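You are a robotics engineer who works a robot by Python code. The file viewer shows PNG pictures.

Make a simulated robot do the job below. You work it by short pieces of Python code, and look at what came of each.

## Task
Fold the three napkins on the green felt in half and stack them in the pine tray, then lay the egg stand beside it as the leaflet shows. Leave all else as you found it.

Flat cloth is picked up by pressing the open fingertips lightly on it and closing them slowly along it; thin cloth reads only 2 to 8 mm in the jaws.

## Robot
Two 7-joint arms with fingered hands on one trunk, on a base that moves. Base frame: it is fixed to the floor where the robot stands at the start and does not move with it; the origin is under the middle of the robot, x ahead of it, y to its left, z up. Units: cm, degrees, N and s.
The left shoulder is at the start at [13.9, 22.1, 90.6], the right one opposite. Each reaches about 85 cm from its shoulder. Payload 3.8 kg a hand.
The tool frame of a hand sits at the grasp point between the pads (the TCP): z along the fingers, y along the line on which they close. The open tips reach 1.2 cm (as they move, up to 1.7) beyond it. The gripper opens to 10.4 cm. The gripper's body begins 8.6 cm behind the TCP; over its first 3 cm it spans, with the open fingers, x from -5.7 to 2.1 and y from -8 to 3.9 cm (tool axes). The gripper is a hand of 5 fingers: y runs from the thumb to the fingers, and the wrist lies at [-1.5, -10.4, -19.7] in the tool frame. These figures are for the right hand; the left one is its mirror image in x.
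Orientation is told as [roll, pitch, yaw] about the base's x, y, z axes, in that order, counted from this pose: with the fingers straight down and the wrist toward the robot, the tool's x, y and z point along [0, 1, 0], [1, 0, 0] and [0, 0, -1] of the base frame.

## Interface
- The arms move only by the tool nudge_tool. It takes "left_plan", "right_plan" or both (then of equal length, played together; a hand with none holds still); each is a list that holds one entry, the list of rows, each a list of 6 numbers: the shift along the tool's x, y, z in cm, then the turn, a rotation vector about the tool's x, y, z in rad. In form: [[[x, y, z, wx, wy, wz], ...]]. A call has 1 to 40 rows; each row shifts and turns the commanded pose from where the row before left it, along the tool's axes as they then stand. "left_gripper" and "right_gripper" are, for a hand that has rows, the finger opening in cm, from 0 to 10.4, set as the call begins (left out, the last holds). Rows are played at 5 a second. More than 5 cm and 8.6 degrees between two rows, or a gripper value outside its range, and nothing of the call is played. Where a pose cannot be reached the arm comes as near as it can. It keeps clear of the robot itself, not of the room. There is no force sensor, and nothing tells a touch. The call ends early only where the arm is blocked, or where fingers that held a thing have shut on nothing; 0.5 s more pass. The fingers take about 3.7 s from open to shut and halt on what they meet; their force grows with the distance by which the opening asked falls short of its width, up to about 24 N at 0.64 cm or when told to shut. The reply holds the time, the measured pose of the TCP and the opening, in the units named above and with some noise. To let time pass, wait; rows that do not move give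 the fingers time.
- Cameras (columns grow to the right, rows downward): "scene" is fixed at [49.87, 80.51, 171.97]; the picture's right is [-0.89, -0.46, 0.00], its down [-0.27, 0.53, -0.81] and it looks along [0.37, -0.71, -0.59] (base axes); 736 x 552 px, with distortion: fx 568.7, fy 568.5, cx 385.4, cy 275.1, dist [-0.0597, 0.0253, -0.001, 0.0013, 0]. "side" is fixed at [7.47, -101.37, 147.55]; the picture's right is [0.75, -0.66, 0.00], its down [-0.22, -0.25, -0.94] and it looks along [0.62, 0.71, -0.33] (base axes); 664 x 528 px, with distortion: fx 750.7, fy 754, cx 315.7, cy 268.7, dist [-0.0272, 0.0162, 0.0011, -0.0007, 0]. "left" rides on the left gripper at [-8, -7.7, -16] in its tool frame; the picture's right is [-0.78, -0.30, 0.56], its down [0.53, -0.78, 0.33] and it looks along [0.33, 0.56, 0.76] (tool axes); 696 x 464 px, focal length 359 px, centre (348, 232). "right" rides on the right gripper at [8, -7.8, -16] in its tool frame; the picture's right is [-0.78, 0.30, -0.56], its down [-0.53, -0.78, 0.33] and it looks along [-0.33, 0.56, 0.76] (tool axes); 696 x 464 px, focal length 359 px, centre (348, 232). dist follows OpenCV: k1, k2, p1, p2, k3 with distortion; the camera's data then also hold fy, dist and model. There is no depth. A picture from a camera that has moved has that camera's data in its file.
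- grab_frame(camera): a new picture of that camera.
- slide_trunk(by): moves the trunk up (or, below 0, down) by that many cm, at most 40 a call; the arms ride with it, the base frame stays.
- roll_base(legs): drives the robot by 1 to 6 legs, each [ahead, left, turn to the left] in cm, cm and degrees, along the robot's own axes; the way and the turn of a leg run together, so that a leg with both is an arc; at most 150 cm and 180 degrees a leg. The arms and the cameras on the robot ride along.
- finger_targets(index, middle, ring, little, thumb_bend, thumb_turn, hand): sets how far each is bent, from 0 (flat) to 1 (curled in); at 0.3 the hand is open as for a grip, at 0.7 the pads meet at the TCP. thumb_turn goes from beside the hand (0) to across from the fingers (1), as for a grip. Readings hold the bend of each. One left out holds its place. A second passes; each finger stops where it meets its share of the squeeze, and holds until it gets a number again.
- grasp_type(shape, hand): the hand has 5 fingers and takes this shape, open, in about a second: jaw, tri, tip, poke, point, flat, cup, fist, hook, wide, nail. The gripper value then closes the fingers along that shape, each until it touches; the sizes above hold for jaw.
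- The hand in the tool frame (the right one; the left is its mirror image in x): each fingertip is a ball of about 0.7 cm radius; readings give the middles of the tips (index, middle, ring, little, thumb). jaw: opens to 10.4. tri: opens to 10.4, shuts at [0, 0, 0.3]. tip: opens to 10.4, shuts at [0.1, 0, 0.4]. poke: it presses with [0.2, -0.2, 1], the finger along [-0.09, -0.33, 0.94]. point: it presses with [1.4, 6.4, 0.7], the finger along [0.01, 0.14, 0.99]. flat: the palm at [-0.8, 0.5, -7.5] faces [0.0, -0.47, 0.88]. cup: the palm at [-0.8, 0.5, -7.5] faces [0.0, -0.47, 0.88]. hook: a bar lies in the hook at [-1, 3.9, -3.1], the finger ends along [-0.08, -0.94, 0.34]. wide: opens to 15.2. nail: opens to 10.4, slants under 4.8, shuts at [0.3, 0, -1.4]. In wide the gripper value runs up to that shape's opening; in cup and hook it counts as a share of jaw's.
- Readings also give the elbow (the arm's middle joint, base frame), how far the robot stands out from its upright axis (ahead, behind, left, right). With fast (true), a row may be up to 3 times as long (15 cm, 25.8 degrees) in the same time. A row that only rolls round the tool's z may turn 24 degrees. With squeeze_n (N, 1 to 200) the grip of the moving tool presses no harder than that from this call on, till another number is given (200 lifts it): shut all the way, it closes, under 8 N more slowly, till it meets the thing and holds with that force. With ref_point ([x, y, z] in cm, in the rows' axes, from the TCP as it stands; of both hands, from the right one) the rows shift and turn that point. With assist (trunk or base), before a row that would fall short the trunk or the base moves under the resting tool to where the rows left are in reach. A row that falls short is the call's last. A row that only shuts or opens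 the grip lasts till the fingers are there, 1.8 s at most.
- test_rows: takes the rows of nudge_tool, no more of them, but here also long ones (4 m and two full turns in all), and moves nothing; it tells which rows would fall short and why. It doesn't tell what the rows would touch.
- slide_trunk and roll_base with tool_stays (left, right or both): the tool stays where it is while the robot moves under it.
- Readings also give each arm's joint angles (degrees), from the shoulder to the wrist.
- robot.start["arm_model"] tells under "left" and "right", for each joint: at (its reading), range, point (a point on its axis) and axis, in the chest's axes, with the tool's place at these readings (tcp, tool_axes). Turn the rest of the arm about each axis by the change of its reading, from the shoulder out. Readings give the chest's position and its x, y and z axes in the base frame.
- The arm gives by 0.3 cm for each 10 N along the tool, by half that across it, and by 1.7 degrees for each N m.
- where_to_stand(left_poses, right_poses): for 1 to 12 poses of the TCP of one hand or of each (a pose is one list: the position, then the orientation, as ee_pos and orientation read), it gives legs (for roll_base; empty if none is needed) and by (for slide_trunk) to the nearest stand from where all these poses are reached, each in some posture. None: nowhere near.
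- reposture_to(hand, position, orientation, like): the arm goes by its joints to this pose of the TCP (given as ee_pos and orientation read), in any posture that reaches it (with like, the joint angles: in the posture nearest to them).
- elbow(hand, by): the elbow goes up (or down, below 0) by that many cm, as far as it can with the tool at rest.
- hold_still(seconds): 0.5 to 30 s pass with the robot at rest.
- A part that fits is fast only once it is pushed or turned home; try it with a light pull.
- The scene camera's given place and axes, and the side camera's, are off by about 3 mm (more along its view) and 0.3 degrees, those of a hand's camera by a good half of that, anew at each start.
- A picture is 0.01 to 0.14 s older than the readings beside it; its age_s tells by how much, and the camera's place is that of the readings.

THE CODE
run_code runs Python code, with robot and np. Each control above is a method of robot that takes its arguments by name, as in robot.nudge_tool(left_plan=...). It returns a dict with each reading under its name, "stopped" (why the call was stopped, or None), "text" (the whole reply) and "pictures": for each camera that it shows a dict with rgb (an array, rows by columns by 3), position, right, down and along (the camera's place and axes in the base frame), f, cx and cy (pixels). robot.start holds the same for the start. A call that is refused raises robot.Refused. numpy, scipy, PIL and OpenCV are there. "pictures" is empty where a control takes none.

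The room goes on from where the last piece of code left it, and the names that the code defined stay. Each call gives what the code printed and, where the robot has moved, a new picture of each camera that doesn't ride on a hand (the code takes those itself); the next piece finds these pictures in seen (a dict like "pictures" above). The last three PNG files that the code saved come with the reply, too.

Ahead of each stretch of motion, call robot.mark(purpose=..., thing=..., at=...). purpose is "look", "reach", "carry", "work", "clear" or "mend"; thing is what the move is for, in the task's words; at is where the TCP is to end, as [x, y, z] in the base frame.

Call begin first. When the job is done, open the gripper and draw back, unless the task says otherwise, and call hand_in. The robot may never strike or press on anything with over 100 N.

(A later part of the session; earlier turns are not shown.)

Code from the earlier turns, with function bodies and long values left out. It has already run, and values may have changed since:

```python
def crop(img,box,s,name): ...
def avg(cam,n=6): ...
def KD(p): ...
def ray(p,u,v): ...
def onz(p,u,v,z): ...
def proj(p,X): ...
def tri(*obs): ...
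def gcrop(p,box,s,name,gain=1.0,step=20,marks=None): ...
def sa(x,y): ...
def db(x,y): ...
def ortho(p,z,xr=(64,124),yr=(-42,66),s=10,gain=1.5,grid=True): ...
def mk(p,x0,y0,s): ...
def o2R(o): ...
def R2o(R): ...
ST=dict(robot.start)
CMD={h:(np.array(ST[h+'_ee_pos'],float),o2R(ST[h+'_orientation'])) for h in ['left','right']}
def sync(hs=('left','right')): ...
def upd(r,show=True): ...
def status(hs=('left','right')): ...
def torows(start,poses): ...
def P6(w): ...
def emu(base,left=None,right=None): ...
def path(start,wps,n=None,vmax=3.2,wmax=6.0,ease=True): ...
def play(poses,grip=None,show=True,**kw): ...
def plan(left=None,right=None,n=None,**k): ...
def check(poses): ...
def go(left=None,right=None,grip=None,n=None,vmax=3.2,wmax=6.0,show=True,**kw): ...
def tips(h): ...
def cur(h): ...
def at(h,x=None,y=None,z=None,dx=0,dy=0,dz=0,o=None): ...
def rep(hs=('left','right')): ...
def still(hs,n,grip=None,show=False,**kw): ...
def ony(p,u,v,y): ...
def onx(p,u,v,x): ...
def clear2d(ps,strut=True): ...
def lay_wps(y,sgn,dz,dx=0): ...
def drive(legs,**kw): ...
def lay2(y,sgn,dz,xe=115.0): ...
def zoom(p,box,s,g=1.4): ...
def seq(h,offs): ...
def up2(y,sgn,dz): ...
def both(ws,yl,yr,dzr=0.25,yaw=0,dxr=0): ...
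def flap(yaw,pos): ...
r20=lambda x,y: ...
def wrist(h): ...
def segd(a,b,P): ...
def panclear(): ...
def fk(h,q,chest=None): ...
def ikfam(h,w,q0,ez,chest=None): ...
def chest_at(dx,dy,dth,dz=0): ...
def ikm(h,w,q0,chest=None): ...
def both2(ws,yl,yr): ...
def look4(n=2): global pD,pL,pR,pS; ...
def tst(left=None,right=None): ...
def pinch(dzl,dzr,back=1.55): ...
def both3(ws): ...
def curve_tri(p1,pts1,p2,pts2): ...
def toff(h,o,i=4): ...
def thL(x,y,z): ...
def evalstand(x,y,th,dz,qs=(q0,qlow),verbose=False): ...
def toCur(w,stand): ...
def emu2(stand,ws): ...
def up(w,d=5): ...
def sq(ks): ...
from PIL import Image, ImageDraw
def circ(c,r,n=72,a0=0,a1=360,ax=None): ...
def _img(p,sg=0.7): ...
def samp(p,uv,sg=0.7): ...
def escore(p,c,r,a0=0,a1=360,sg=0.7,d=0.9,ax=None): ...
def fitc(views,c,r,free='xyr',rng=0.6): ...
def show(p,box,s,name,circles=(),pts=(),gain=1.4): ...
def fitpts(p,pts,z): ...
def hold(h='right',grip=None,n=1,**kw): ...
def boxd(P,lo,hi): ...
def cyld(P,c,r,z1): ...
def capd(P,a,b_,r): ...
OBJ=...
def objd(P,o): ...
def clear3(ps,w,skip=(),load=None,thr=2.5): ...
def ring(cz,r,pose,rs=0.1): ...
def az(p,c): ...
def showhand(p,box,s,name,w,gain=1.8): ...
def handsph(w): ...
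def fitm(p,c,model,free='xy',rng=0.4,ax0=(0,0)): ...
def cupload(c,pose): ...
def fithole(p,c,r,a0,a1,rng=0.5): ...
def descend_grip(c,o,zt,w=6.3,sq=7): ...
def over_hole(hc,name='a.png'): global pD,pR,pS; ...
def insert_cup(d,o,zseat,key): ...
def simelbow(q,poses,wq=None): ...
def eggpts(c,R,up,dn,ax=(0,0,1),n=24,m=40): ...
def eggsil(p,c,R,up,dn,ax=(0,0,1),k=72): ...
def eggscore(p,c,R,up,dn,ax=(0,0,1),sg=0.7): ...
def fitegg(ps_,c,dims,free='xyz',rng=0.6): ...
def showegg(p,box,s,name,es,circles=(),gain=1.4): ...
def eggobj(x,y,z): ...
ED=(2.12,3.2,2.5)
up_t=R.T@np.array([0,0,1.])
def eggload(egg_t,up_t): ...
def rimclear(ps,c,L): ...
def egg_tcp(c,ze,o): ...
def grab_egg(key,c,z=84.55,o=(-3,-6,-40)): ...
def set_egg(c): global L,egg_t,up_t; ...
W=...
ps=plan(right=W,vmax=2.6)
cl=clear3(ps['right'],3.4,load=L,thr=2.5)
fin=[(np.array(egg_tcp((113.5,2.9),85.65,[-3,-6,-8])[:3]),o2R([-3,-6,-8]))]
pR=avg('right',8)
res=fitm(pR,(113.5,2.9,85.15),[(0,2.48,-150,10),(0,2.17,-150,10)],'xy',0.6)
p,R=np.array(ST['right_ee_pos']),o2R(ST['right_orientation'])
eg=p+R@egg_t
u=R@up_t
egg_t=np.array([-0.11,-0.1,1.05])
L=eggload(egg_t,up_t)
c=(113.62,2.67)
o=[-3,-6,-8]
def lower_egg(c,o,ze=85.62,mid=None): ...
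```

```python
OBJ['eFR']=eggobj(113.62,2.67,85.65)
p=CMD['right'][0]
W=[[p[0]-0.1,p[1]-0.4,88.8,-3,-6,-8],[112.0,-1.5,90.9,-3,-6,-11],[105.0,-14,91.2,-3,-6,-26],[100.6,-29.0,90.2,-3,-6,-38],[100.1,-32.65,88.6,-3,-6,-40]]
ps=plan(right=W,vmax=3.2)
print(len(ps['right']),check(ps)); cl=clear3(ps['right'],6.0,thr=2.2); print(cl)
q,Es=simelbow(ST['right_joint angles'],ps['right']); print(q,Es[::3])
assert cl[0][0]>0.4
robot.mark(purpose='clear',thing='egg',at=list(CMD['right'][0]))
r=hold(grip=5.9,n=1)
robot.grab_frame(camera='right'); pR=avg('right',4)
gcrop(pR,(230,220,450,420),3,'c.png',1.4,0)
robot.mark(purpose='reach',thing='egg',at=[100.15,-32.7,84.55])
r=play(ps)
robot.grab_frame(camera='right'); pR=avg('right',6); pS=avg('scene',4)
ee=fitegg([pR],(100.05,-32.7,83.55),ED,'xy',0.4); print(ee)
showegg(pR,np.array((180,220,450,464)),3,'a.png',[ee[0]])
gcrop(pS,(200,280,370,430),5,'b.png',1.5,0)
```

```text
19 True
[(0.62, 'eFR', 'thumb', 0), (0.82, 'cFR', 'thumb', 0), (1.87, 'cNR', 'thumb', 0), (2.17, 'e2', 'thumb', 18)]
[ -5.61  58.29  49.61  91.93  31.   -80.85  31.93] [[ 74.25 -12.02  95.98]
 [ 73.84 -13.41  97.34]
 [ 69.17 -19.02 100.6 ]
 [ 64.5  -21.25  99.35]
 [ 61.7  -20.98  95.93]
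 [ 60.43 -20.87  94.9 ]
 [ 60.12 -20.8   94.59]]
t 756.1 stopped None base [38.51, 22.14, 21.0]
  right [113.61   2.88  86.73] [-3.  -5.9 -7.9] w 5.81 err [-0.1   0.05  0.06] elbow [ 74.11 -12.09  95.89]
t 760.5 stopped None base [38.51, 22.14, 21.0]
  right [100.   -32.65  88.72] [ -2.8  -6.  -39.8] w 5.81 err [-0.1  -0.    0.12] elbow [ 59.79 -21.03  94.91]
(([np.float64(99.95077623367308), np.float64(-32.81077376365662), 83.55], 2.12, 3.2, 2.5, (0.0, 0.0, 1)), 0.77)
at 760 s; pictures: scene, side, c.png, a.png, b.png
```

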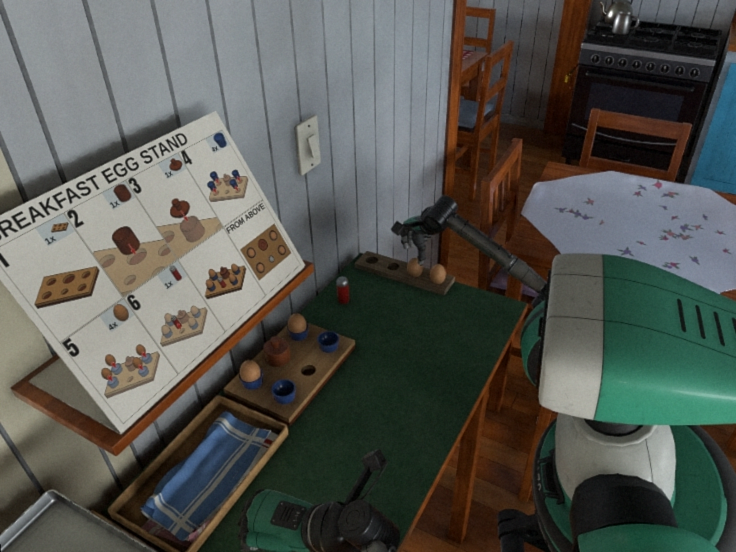

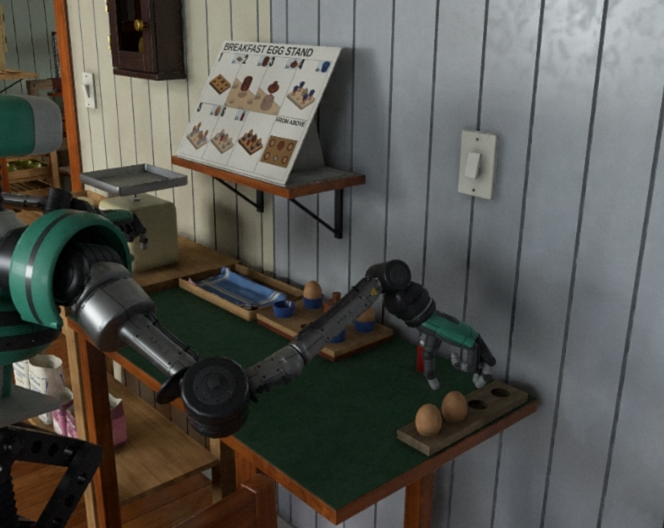

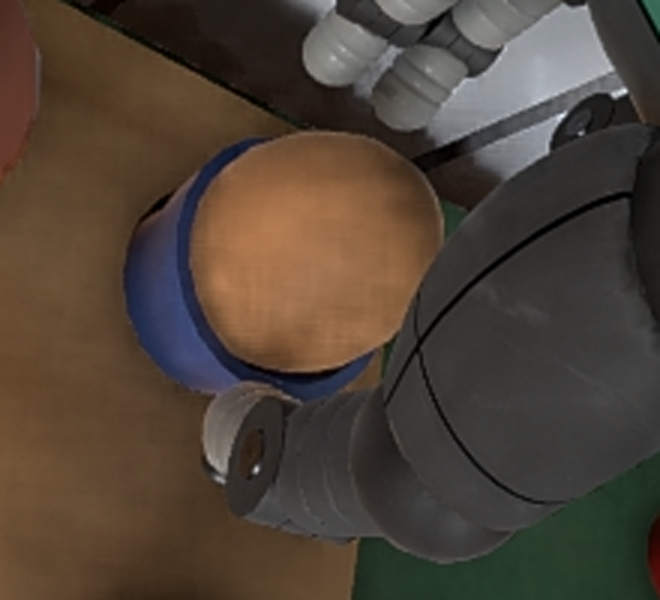

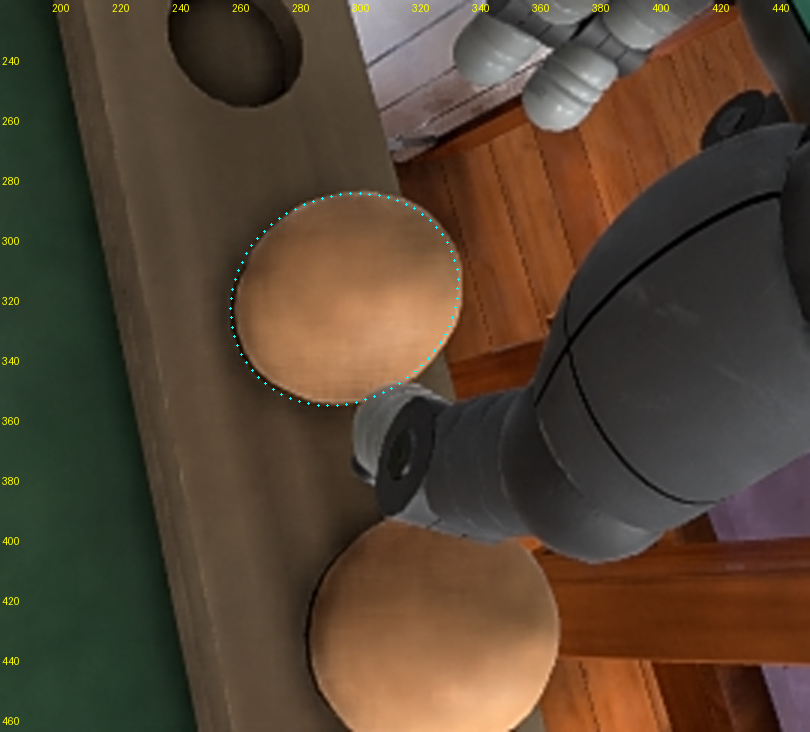

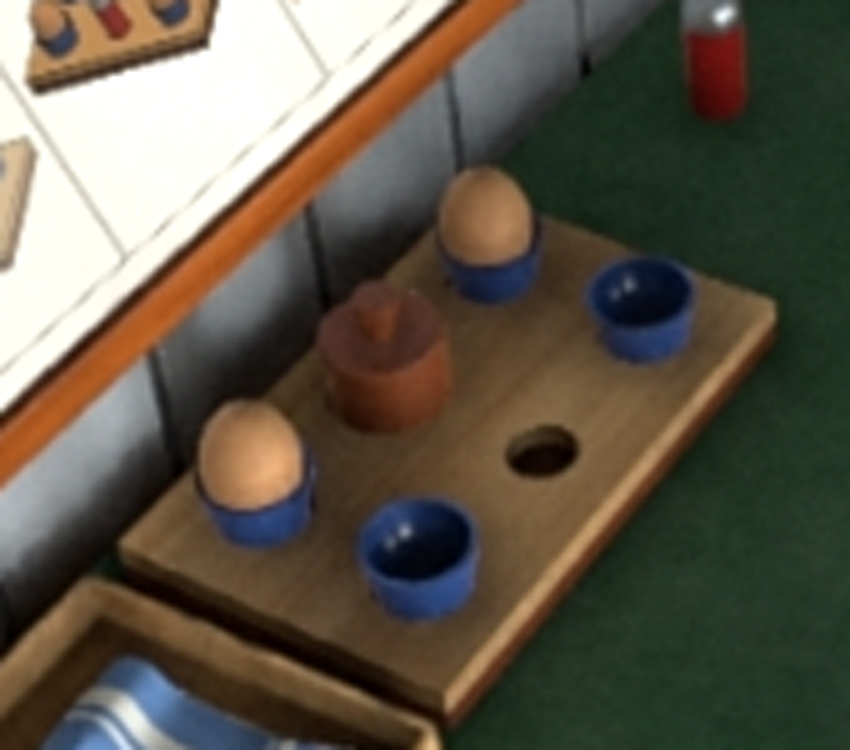

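```python
OBJ['e2']=eggobj(99.98,-32.87,83.55)
pR0,ee=grab_egg('e2',(99.98,-32.87))
egg_t=np.array([-0.11,-0.1,1.05]); up_t=o2R([-3,-6,-40]).T@np.array([0,0,1.]); L=eggload(egg_t,up_t)
OBJ.pop('e2',None)
for yaw in (-25,-15,-5,5,15):
    o=[-3,-6,yaw]; fin=[(np.array(egg_tcp((105.45,19.75),z,o)[:3]),o2R(o)) for z in (85.62,87,88.7,90)]
    print(yaw,clear3(fin,6.0,thr=2.5,skip=('board','cNL')))
p=CMD['right'][0]
W=[[p[0],p[1]+0.05,86.8,-3,-6,-40],[100.3,-29,89.6,-3,-6,-37],[100.5,-10,90.4,-3,-6,-26],[101.3,9,90.2,-3,-6,-15],[104.2,18.7,89.7,-3,-6,-10]]
ps=plan(right=W,vmax=2.8)
fin=path(ps['right'][-1],[egg_tcp((105.45,19.75),85.62,[-3,-6,-10])],n=4)
print(len(ps['right']),check({'right':ps['right']+fin})); cl=clear3(ps['right'],3.4,load=L,thr=2.5); print(cl)
q,Es=simelbow(ST['right_joint angles'],ps['right']+fin); print(q,Es[::2],Es[-1])
```

```text
[(0.62, 'e2', 'thumb', 4), (0.97, 'rack', 'thumb', 4), (1.37, 'e1', 'thumb', 4)]
t 761.8 stopped None base [38.51, 22.14, 21.0]
  right [ 99.93 -32.72  84.59] [ -2.9  -5.9 -39.9] w 5.81 err [-0.15  0.05  0.04] elbow [ 59.   -20.4   93.39]
t 763.5 stopped None base [38.51, 22.14, 21.0]
  right [ 99.95 -32.71  84.62] [ -2.9  -6.  -39.9] w 3.42 err [-0.13  0.06  0.07] elbow [ 59.   -20.4   93.39]
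[[102.28 -33.56  84.47]
 [101.25 -34.96  84.55]
 [ 97.48 -33.48  90.49]
 [ 96.61 -34.3   91.17]
 [ 97.84 -30.97  84.05]]
(([np.float64(99.98285552978516), np.float64(-32.97635391235354), 83.55], 2.12, 3.2, 2.5, (0.0, 0.0, 1)), 0.68)
-25 [(1.42, 'eFL', 'finger', 0), (1.82, 'shelf', 'wrist', 3), (1.94, 'cFL', 'finger', 0)]
-15 [(1.23, 'eFL', 'finger', 0), (1.85, 'cFL', 'finger', 0), (2.29, 'shelf', 'wrist', 3)]
-5 [(1.34, 'eFL', 'finger', 0), (1.95, 'cFL', 'finger', 0)]
5 [(1.37, 'eFL', 'finger', 0), (2.0, 'cFL', 'finger', 0), (2.45, 'shelf', 'wrist', 3)]
15 [(1.42, 'eFL', 'finger', 0), (1.97, 'cFL', 'finger', 0), (2.12, 'shelf', 'wrist', 3)]
28 True
[(-0.89, 'rack', 'load', 0), (0.79, 'felt', 'load', 0), (1.0, 'cNL', 'load', 27), (1.87, 'e1', 'thumb', 0), (2.13, 'cNR', 'load', 17)]
[ 60.46  39.36 -40.32 101.75  18.62 -98.04  60.52] [[ 59.13 -20.42  93.6 ]
 [ 59.45 -20.63  94.1 ]
 [ 59.86 -20.85  94.72]
 [ 59.98 -20.82  94.72]
 [ 60.27 -20.76  94.76]
 [ 61.11 -20.8   95.34]
 [ 62.56 -20.94  96.69]
 [ 64.6  -21.1   99.22]
 [ 67.36 -20.57 102.3 ]
 [ 70.48 -17.05  98.24]
 [ 73.18 -13.19  96.03]
 [ 75.25  -9.58  95.02]
 [ 76.46  -7.09  94.73]
 [ 77.    -5.85  94.68]
 [ 77.04  -5.54  94.53]
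 [ 76.97  -4.88  93.95]] [76.96 -4.7  93.81]
at 764 s; pictures: scene, side, a.png
```

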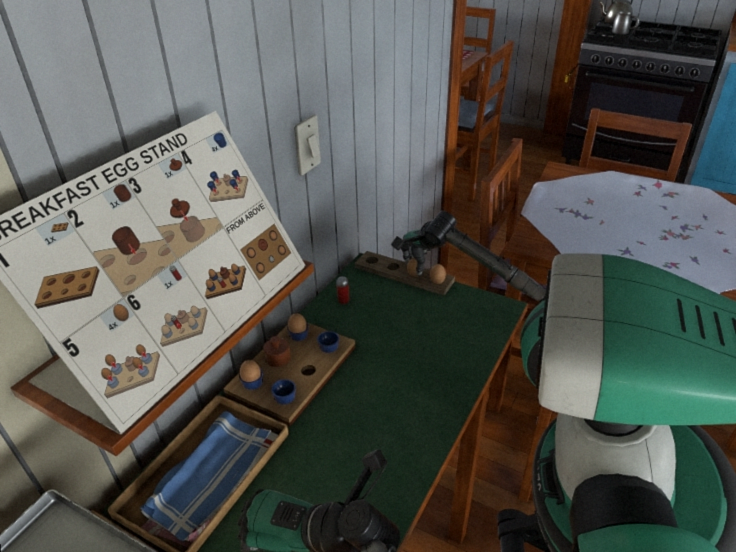

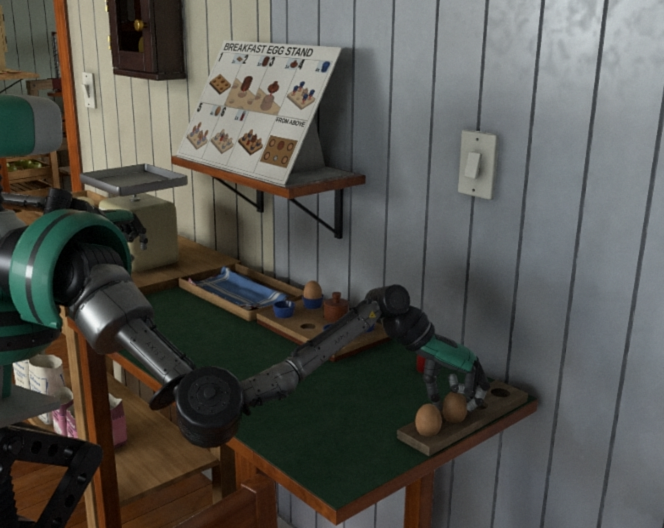

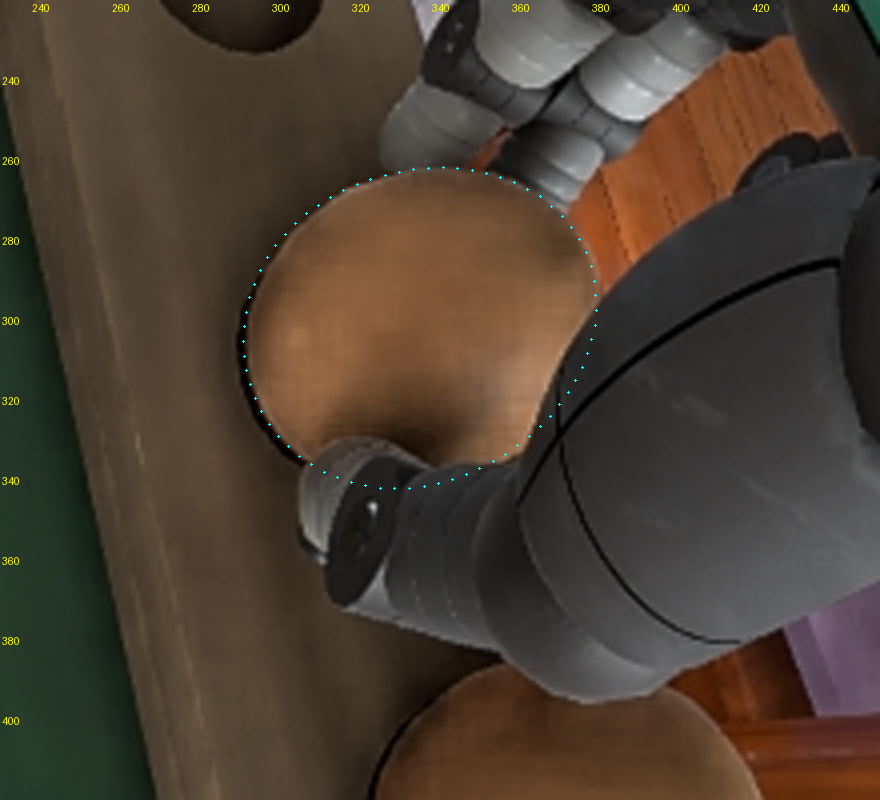

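```python
W=[[p[0],p[1]+0.05,86.8,-3,-6,-40],[100.3,-29,89.6,-3,-6,-37],[100.5,-10,90.4,-3,-6,-24],[101.3,9,90.2,-3,-6,-10],[104.2,18.7,89.7,-3,-6,-3]]
ps=plan(right=W,vmax=2.8)
fin=path(ps['right'][-1],[egg_tcp((105.45,19.75),85.62,[-3,-6,-3])],n=4)
assert check({'right':ps['right']+fin}); print(clear3(ps['right'],3.4,load=L,thr=2.5))
robot.mark(purpose='carry',thing='egg',at=list(fin[-1][0]))
r=play(ps)
robot.grab_frame(camera='right'); pR=avg('right',8)
res=fitm(pR,(105.45,19.75,85.15),[(0,2.48,-150,10),(0,2.17,-150,10)],'xy',0.6); print(res[:3])
p,R=np.array(ST['right_ee_pos']),o2R(ST['right_orientation']); eg=p+R@egg_t; u=R@up_t; print(eg)
showegg(pR,np.array((190,240,420,464)),4,'a.png',[(eg,2.12,3.2,2.5,u)],circles=res[3])
Image.fromarray(np.clip(pR['rgb']*1.3,0,255).astype(np.uint8)).save('b.png')
```

```text
[(-0.89, 'rack', 'load', 0), (0.79, 'felt', 'load', 0), (1.0, 'cNL', 'load', 27), (1.87, 'e1', 'thumb', 0), (2.12, 'cNR', 'load', 17)]
t 769.4 stopped None base [38.51, 22.14, 21.0]
  right [104.11  18.76  89.76] [-3.1 -6.1 -3.2] w 3.23 err [-0.09  0.06  0.06] elbow [76.6  -6.93 94.6 ]
(array([105.42,  19.79,  85.15]), array([0., 0., 1.]), 1.339)
[104.11  18.59  88.71]
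at 769 s; pictures: scene, side, a.png, b.png
```

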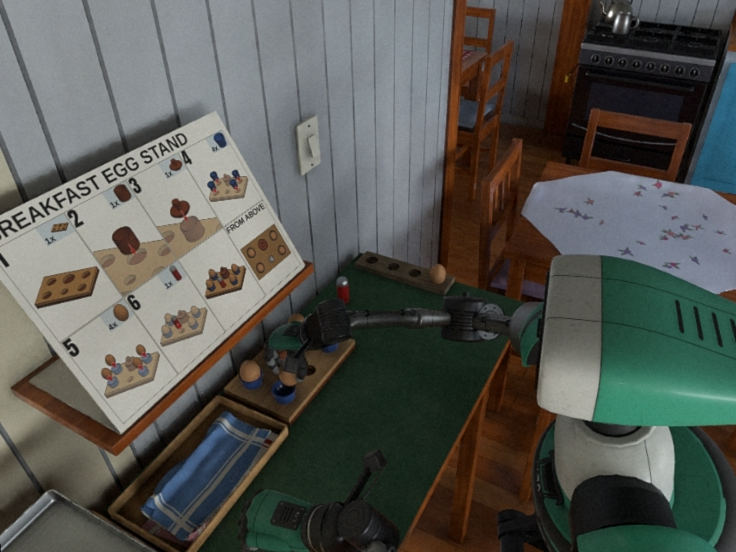

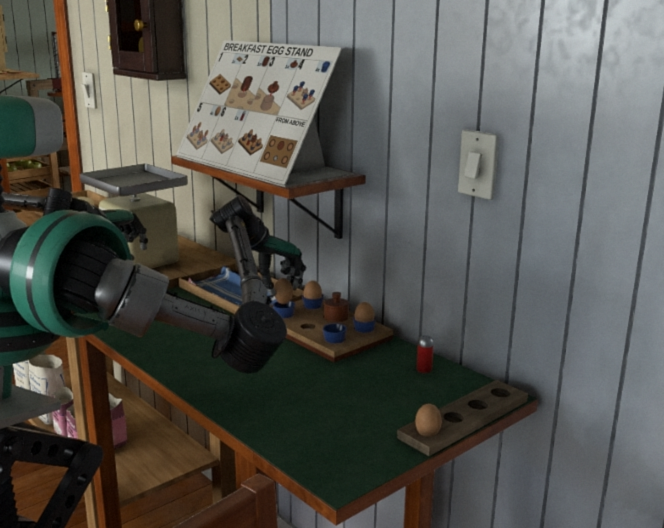

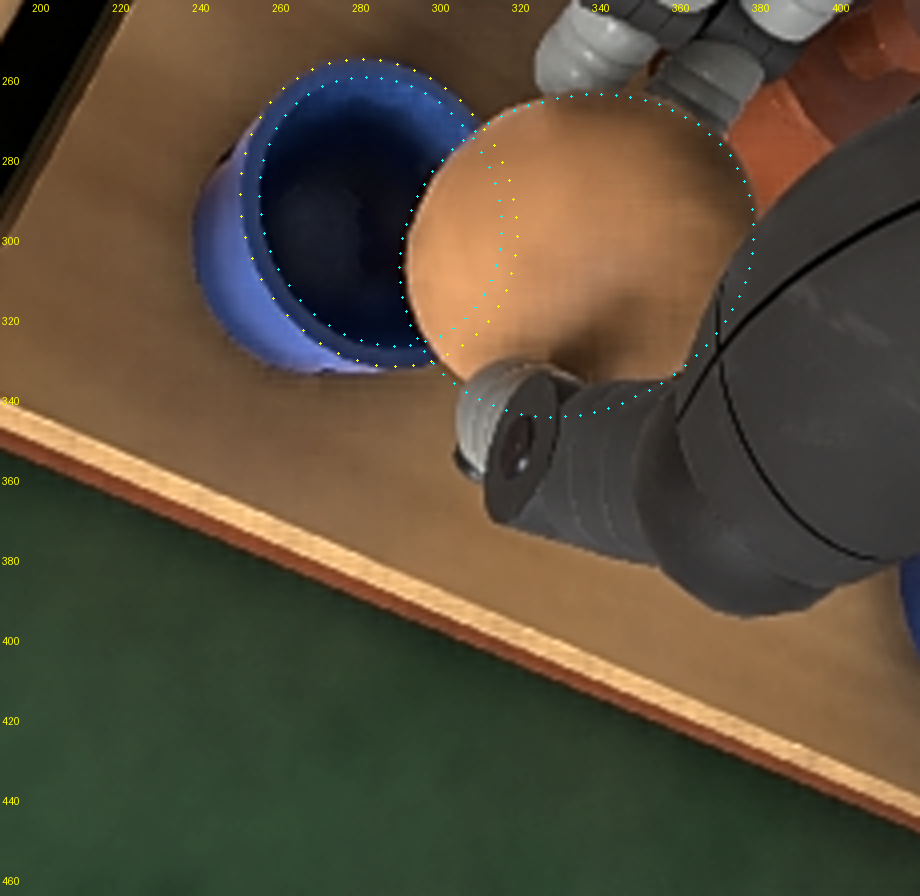

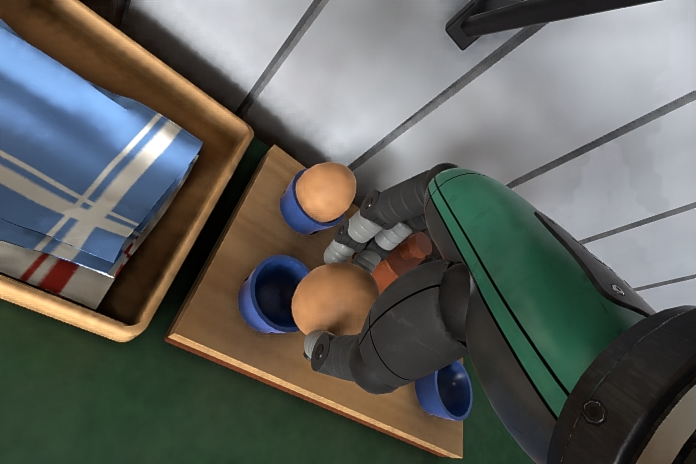

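```python
egg_t=np.array([-0.17,-0.08,1.05]); L=eggload(egg_t,up_t)
c=(105.44,19.77); OBJ['cNL']=[('cyl',c,2.48,85.15)]
lower_egg(c,[-3,-6,-3])
```

```text
[[105.5   20.    88.64  -3.    -6.    -3.  ]
 [105.5   20.    86.66  -3.    -6.    -3.  ]] True [np.float64(1.02), np.float64(1.03), np.float64(1.07), np.float64(0.86), np.float64(0.51), np.float64(0.17), np.float64(0.01), np.float64(-0.01)] [(0.16, 'cNL', 'thumb', 7)]
t 771.4 stopped None base [38.51, 22.14, 21.0]
  right [105.42  20.04  86.67] [-3.  -6.1 -3.3] w 3.23 err [-0.08  0.04  0.01] elbow [76.5  -5.72 93.51]
[[107.7   20.83  86.28]
 [107.68  19.13  86.71]
 [104.16  17.98  93.1 ]
 [103.84  16.84  93.66]
 [102.69  20.17  86.1 ]]
at 771 s; pictures: scene, side, a.png, b.png
```

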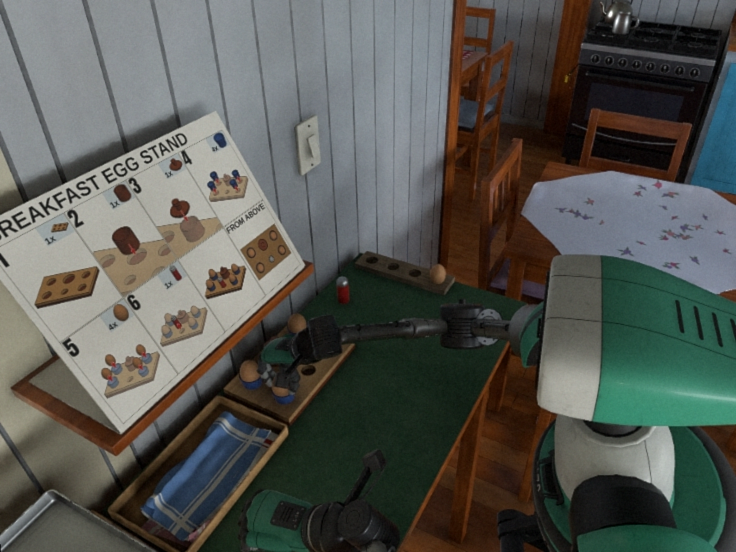

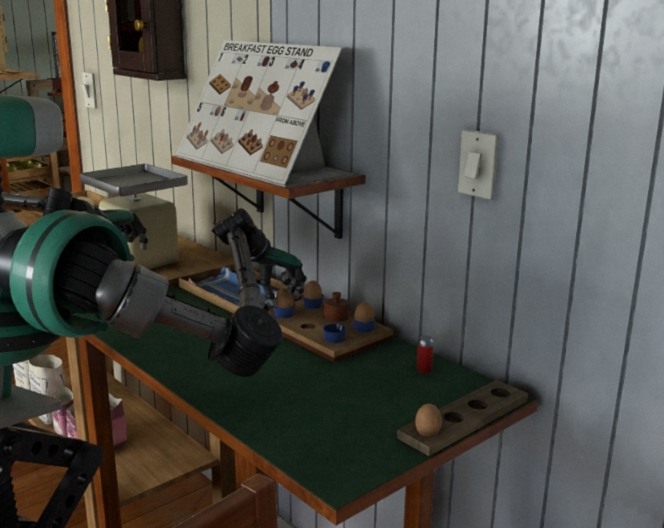

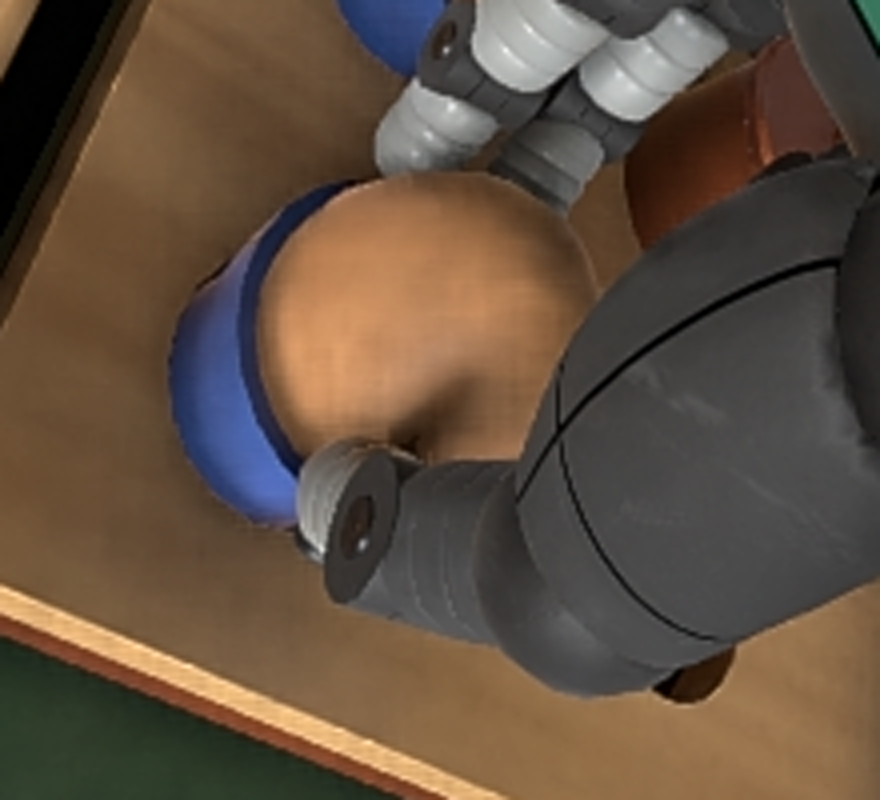

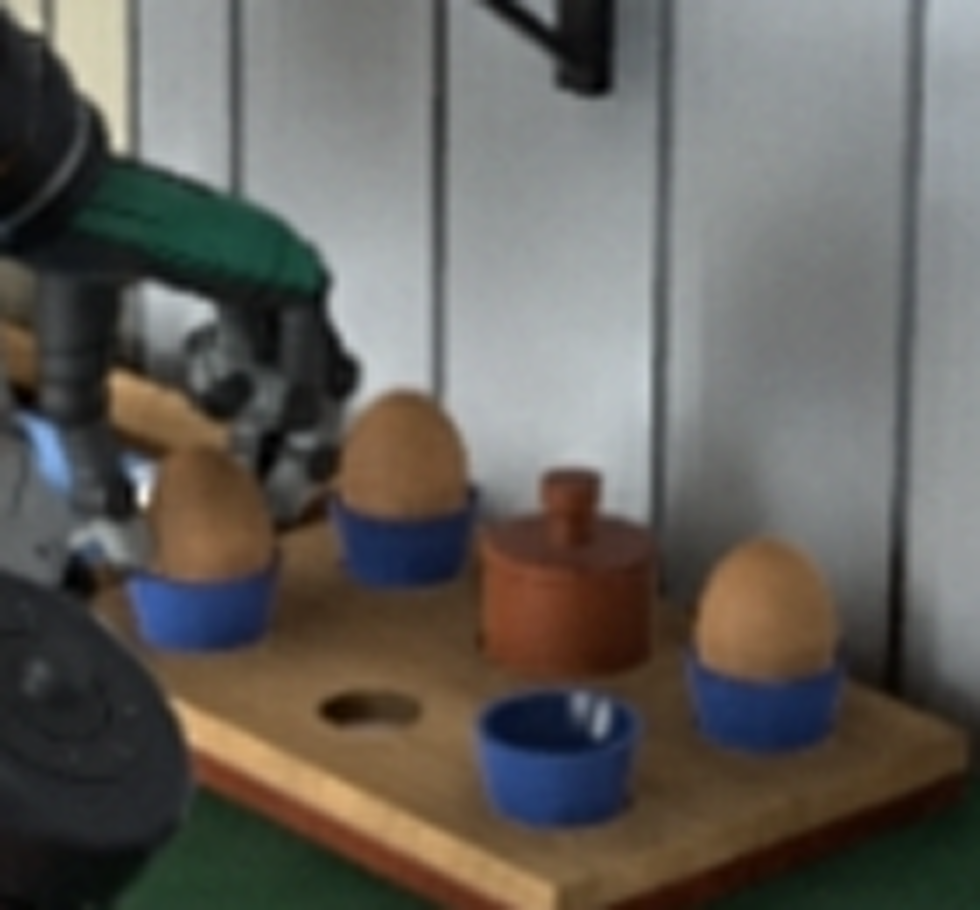

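```python
OBJ['eNL']=eggobj(105.44,19.77,85.65); OBJ['e1']=eggobj(93.35,-32.85,83.55)
p=CMD['right'][0]
W=[[p[0]-0.1,p[1]-0.5,88.6,-3,-7,-3],[103.8,15.5,90.6,-3,-8,-6],[99.5,0,91.2,-3,-7,-19],[94.2,-28.5,90.2,-3,-6,-38],[93.45,-32.7,88.6,-3,-6,-40]]
ps=plan(right=W,vmax=3.2)
fin=path(ps['right'][-1],[[93.45,-32.75,84.55,-3,-6,-40]],n=4)
print(len(ps['right']),check({'right':ps['right']+fin})); cl=clear3(ps['right'],6.0,thr=2.2); print(cl)
q,Es=simelbow(ST['right_joint angles'],ps['right']+fin); print(q,Es[::2],Es[-1])
```

```text
25 True
[(0.62, 'eNL', 'thumb', 0), (0.76, 'cNL', 'thumb', 0), (1.49, 'eFL', 'finger', 0), (2.11, 'cFL', 'finger', 0), (2.19, 'e1', 'thumb', 24)]
[-15.33  44.3   59.3  104.5   28.73 -80.05  28.62] [[ 76.56  -5.79  93.61]
 [ 76.71  -6.17  94.14]
 [ 75.77  -8.77  94.81]
 [ 73.49 -12.89  95.87]
 [ 70.26 -17.42  98.44]
 [ 66.   -21.74 104.57]
 [ 62.58 -21.27  97.29]
 [ 59.74 -20.83  94.45]
 [ 57.67 -20.44  92.95]
 [ 56.33 -20.2   92.22]
 [ 55.68 -20.14  91.99]
 [ 55.18 -19.99  91.7 ]
 [ 55.03 -19.95  91.62]
 [ 54.41 -19.54  90.95]
 [ 53.85 -19.12  90.35]] [ 53.85 -19.12  90.35]
at 771 s; pictures: scene, side
```

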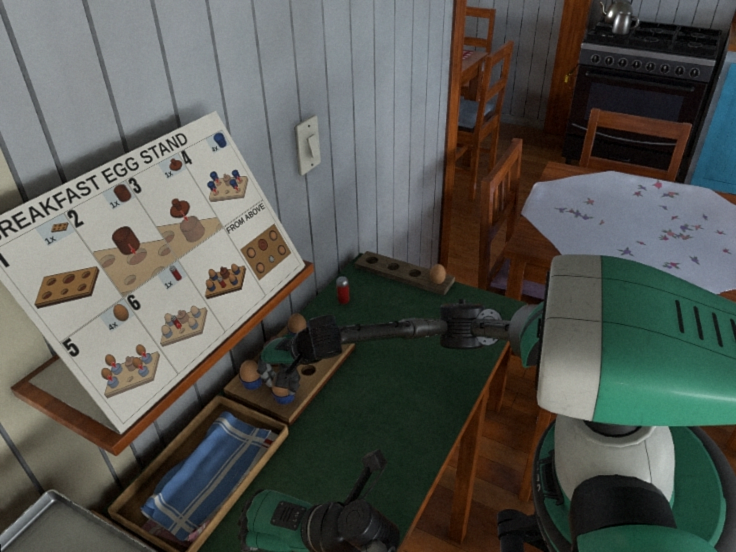

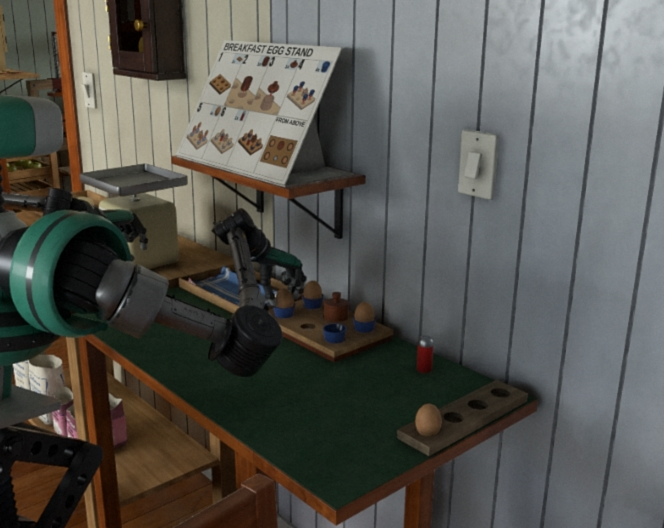

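```python
robot.mark(purpose='clear',thing='egg',at=list(CMD['right'][0]))
r=hold(grip=5.9,n=1)
robot.grab_frame(camera='right'); pR=avg('right',4)
gcrop(pR,(230,220,450,420),3,'c.png',1.4,0)
robot.mark(purpose='reach',thing='egg',at=[93.45,-32.75,84.55])
r=play(ps)
robot.grab_frame(camera='right'); pR=avg('right',6); pS=avg('scene',4)
ee=fitegg([pR],(93.35,-32.85,83.55),ED,'xy',0.4); print(ee)
showegg(pR,np.array((180,220,450,464)),3,'a.png',[ee[0]])
gcrop(pS,(200,280,370,430),5,'b.png',1.5,0)
```

```text
t 773.1 stopped None base [38.51, 22.14, 21.0]
  right [105.43  20.04  86.72] [-3.  -6.1 -3.3] w 5.97 err [-0.07  0.04  0.06] elbow [76.5  -5.72 93.51]
t 778.6 stopped None base [38.51, 22.14, 21.0]
  right [ 93.39 -32.61  88.62] [ -2.8  -5.8 -40. ] w 5.97 err [-0.06  0.09  0.02] elbow [ 54.98 -19.89  91.6 ]
(([np.float64(93.33431495666504), np.float64(-32.84487659454348), 83.55], 2.12, 3.2, 2.5, (0.0, 0.0, 1)), 0.76)
at 779 s; pictures: scene, side, c.png, a.png, b.png
```

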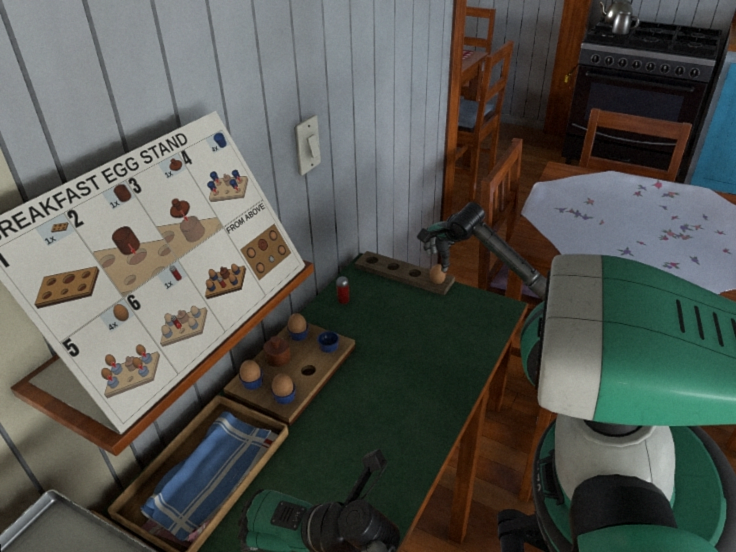

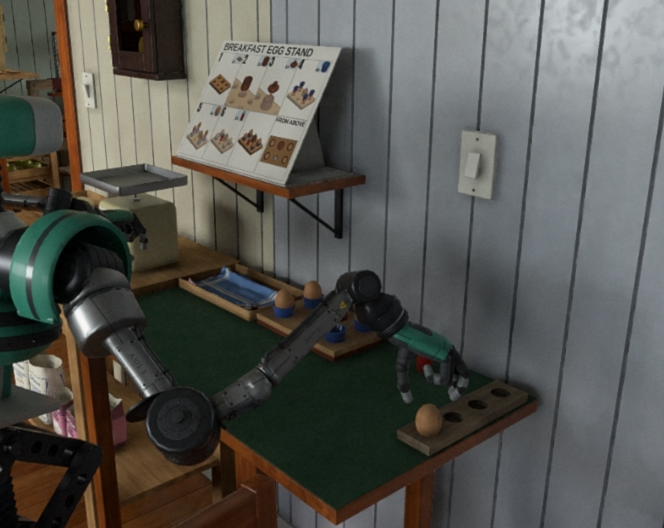

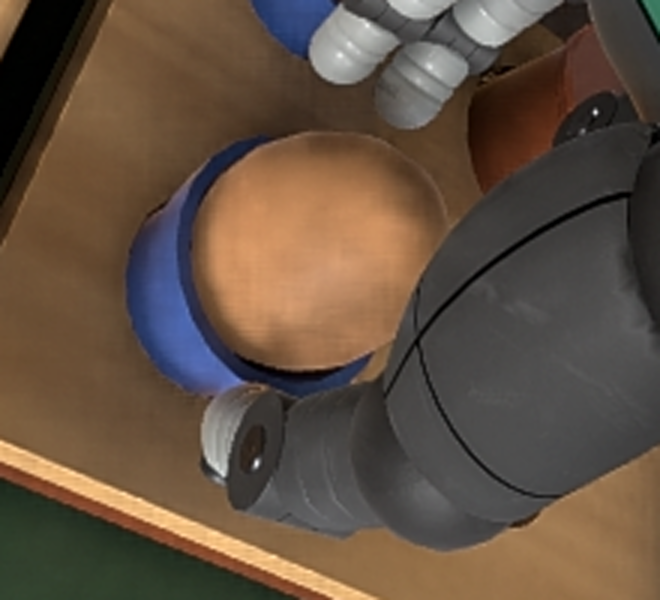

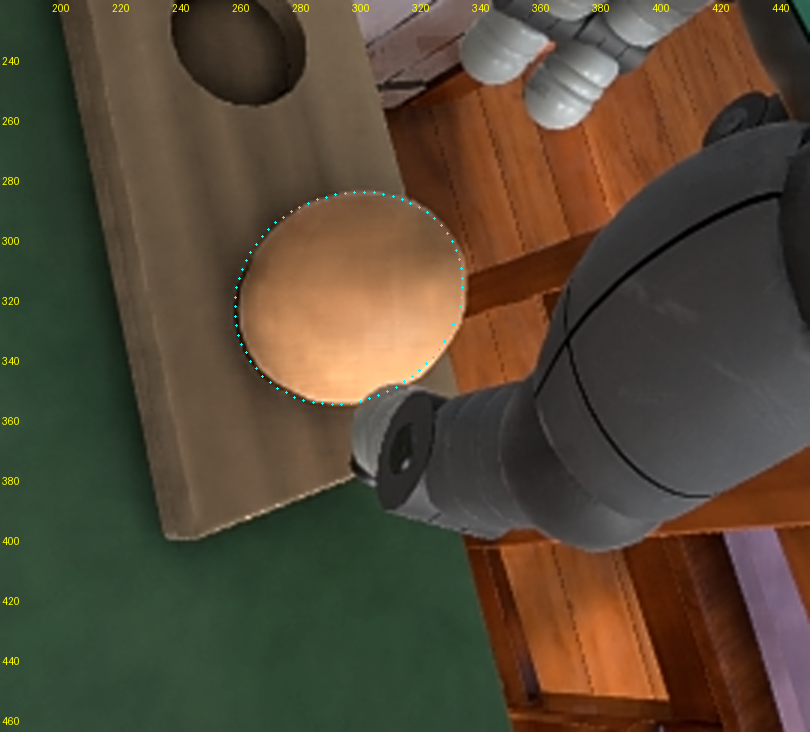

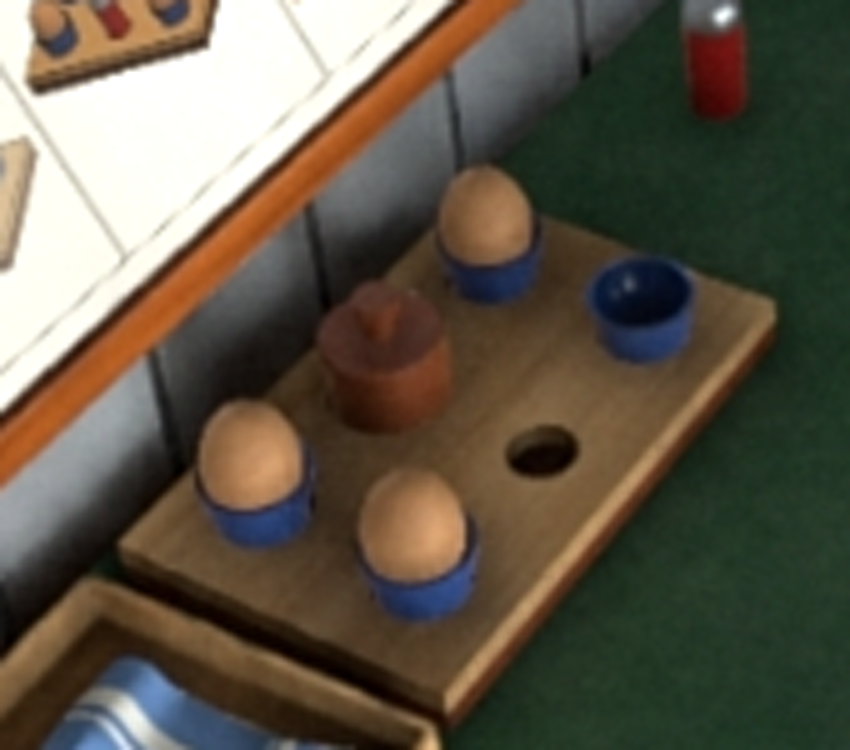

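```python
OBJ['e1']=eggobj(93.35,-32.9,83.55)
pR0,ee=grab_egg('e1',(93.35,-32.9))
egg_t=np.array([-0.14,-0.09,1.05]); L=eggload(egg_t,up_t)
OBJ.pop('e1',None)
for yaw in (-35,-25,-15,-5):
    o=[-3,-6,yaw]; fin=[(np.array(egg_tcp((105.25,2.7),z,o)[:3]),o2R(o)) for z in (85.62,87,88.7,90)]
    print(yaw,clear3(fin,6.0,thr=2.5,skip=('board','cNR')))
p=CMD['right'][0]
W=[[p[0],p[1]+0.05,86.8,-3,-6,-40],[94.2,-29,89.4,-3,-6,-38],[99.5,-12,90.2,-3,-6,-32],[103.7,1.9,89.7,-3,-6,-25]]
ps=plan(right=W,vmax=2.8)
fin=path(ps['right'][-1],[egg_tcp((105.25,2.7),85.62,[-3,-6,-25])],n=4)
print(len(ps['right']),check({'right':ps['right']+fin})); cl=clear3(ps['right'],3.4,load=L,thr=2.5); print(cl)
q,Es=simelbow(ST['right_joint angles'],ps['right']+fin); print(q,Es[::2],Es[-1])
```

```text
[(0.62, 'e1', 'thumb', 4), (0.97, 'rack', 'thumb', 4)]
t 780.1 stopped None base [38.51, 22.14, 21.0]
  right [ 93.4  -32.74  84.54] [ -2.9  -5.8 -40. ] w 5.97 err [-0.05  0.06 -0.01] elbow [ 53.89 -19.02  90.2 ]
t 782.0 stopped None base [38.51, 22.14, 21.0]
  right [ 93.39 -32.69  84.63] [ -2.9  -5.8 -40. ] w 3.38 err [-0.06  0.11  0.08] elbow [ 53.92 -19.01  90.31]
[[ 95.73 -33.48  84.37]
 [ 94.73 -34.89  84.55]
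 [ 90.99 -33.57  90.58]
 [ 90.16 -34.26  91.16]
 [ 91.28 -30.91  83.99]]
(([np.float64(93.38000612258914), np.float64(-32.99270743370057), 83.55], 2.12, 3.2, 2.5, (0.0, 0.0, 1)), 0.68)
-35 [(1.13, 'shelf', 'wrist', 3), (1.81, 'eFR', 'finger', 0), (2.03, 'strut', 'cam', 3), (2.1, 'cFR', 'finger', 0)]
-25 [(1.38, 'eFR', 'finger', 0), (1.86, 'cFR', 'finger', 0)]
-15 [(1.21, 'eFR', 'finger', 0), (1.79, 'cFR', 'finger', 0)]
-5 [(1.33, 'eFR', 'finger', 0), (1.89, 'cFR', 'finger', 0)]
20 True
[(-0.8, 'rack', 'load', 0), (0.88, 'felt', 'load', 0), (1.01, 'cNR', 'load', 19)]
[ 45.24  60.8  -25.16 108.64  27.1  -95.52  66.23] [[ 54.   -19.05  90.36]
 [ 54.56 -19.47  90.98]
 [ 55.5  -19.85  91.64]
 [ 56.57 -20.01  92.08]
 [ 58.44 -20.35  93.17]
 [ 60.93 -20.73  95.05]
 [ 63.74 -21.02  97.98]
 [ 66.93 -20.84 102.44]
 [ 69.74 -18.14  99.42]
 [ 71.   -16.58  98.13]
 [ 71.24 -16.18  97.74]
 [ 71.63 -15.3   96.76]] [ 71.72 -15.07  96.52]
at 782 s; pictures: scene, side, a.png
```

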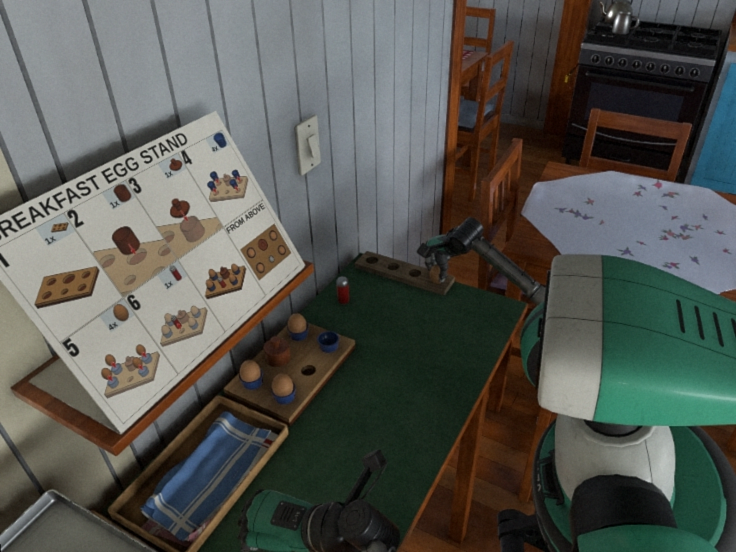

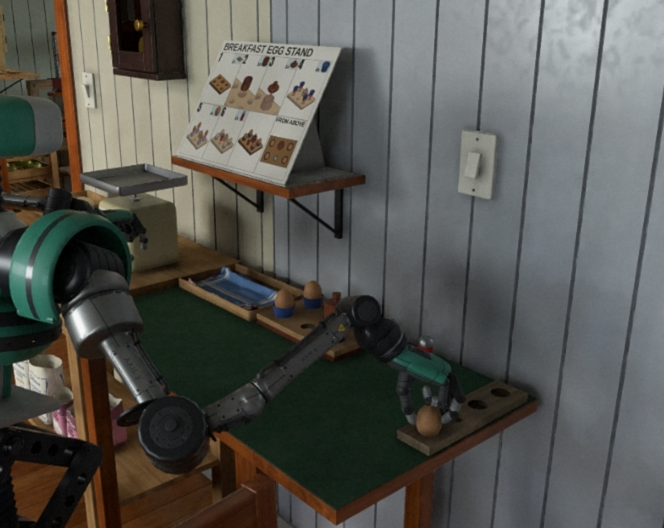

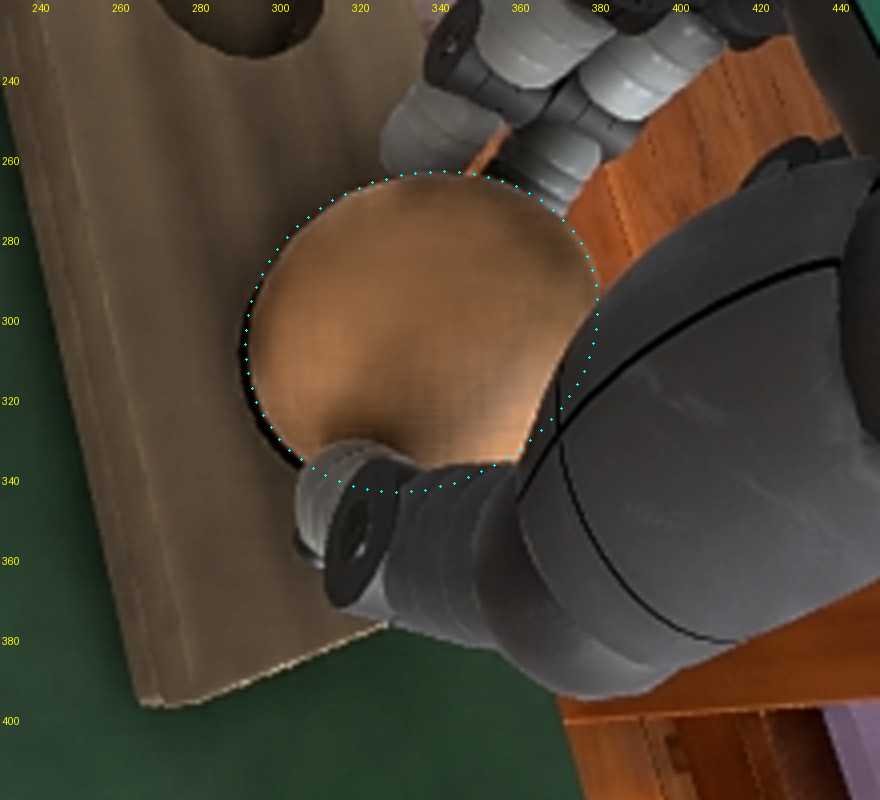

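```python
W=[[p[0],p[1]+0.05,86.8,-3,-6,-40],[94.2,-29,89.4,-3,-6,-37],[99.5,-12,90.2,-3,-6,-25],[103.9,1.7,89.7,-3,-6,-12]]
ps=plan(right=W,vmax=2.8)
fin=path(ps['right'][-1],[egg_tcp((105.25,2.7),85.62,[-3,-6,-12])],n=4)
assert check({'right':ps['right']+fin}); print(clear3(ps['right'],3.4,load=L,thr=2.5))
robot.mark(purpose='carry',thing='egg',at=list(fin[-1][0]))
r=play(ps)
robot.grab_frame(camera='right'); pR=avg('right',8); pH1=pR
res=fitm(pR,(105.25,2.7,85.15),[(0,2.48,-150,10),(0,2.17,-150,10)],'xy',0.6); print(res[:3])
p,R=np.array(ST['right_ee_pos']),o2R(ST['right_orientation']); eg=p+R@egg_t; u=R@up_t; print(eg)
showegg(pR,np.array((190,240,420,464)),4,'a.png',[(eg,2.12,3.2,2.5,u)],circles=res[3])
Image.fromarray(np.clip(pR['rgb']*1.3,0,255).astype(np.uint8)).save('b.png')
```

```text
[(-0.8, 'rack', 'load', 0), (0.88, 'felt', 'load', 0), (1.01, 'cNR', 'load', 19)]
t 786.3 stopped None base [38.5, 22.14, 21.0]
  right [103.82   1.79  89.69] [ -2.8  -6.1 -12. ] w 3.46 err [-0.08  0.09 -0.01] elbow [ 69.21 -18.8   99.7 ]
(array([105.17,   2.87,  85.15]), array([0., 0., 1.]), 1.365)
[103.8    1.6   88.64]
at 786 s; pictures: scene, side, a.png, b.png
```

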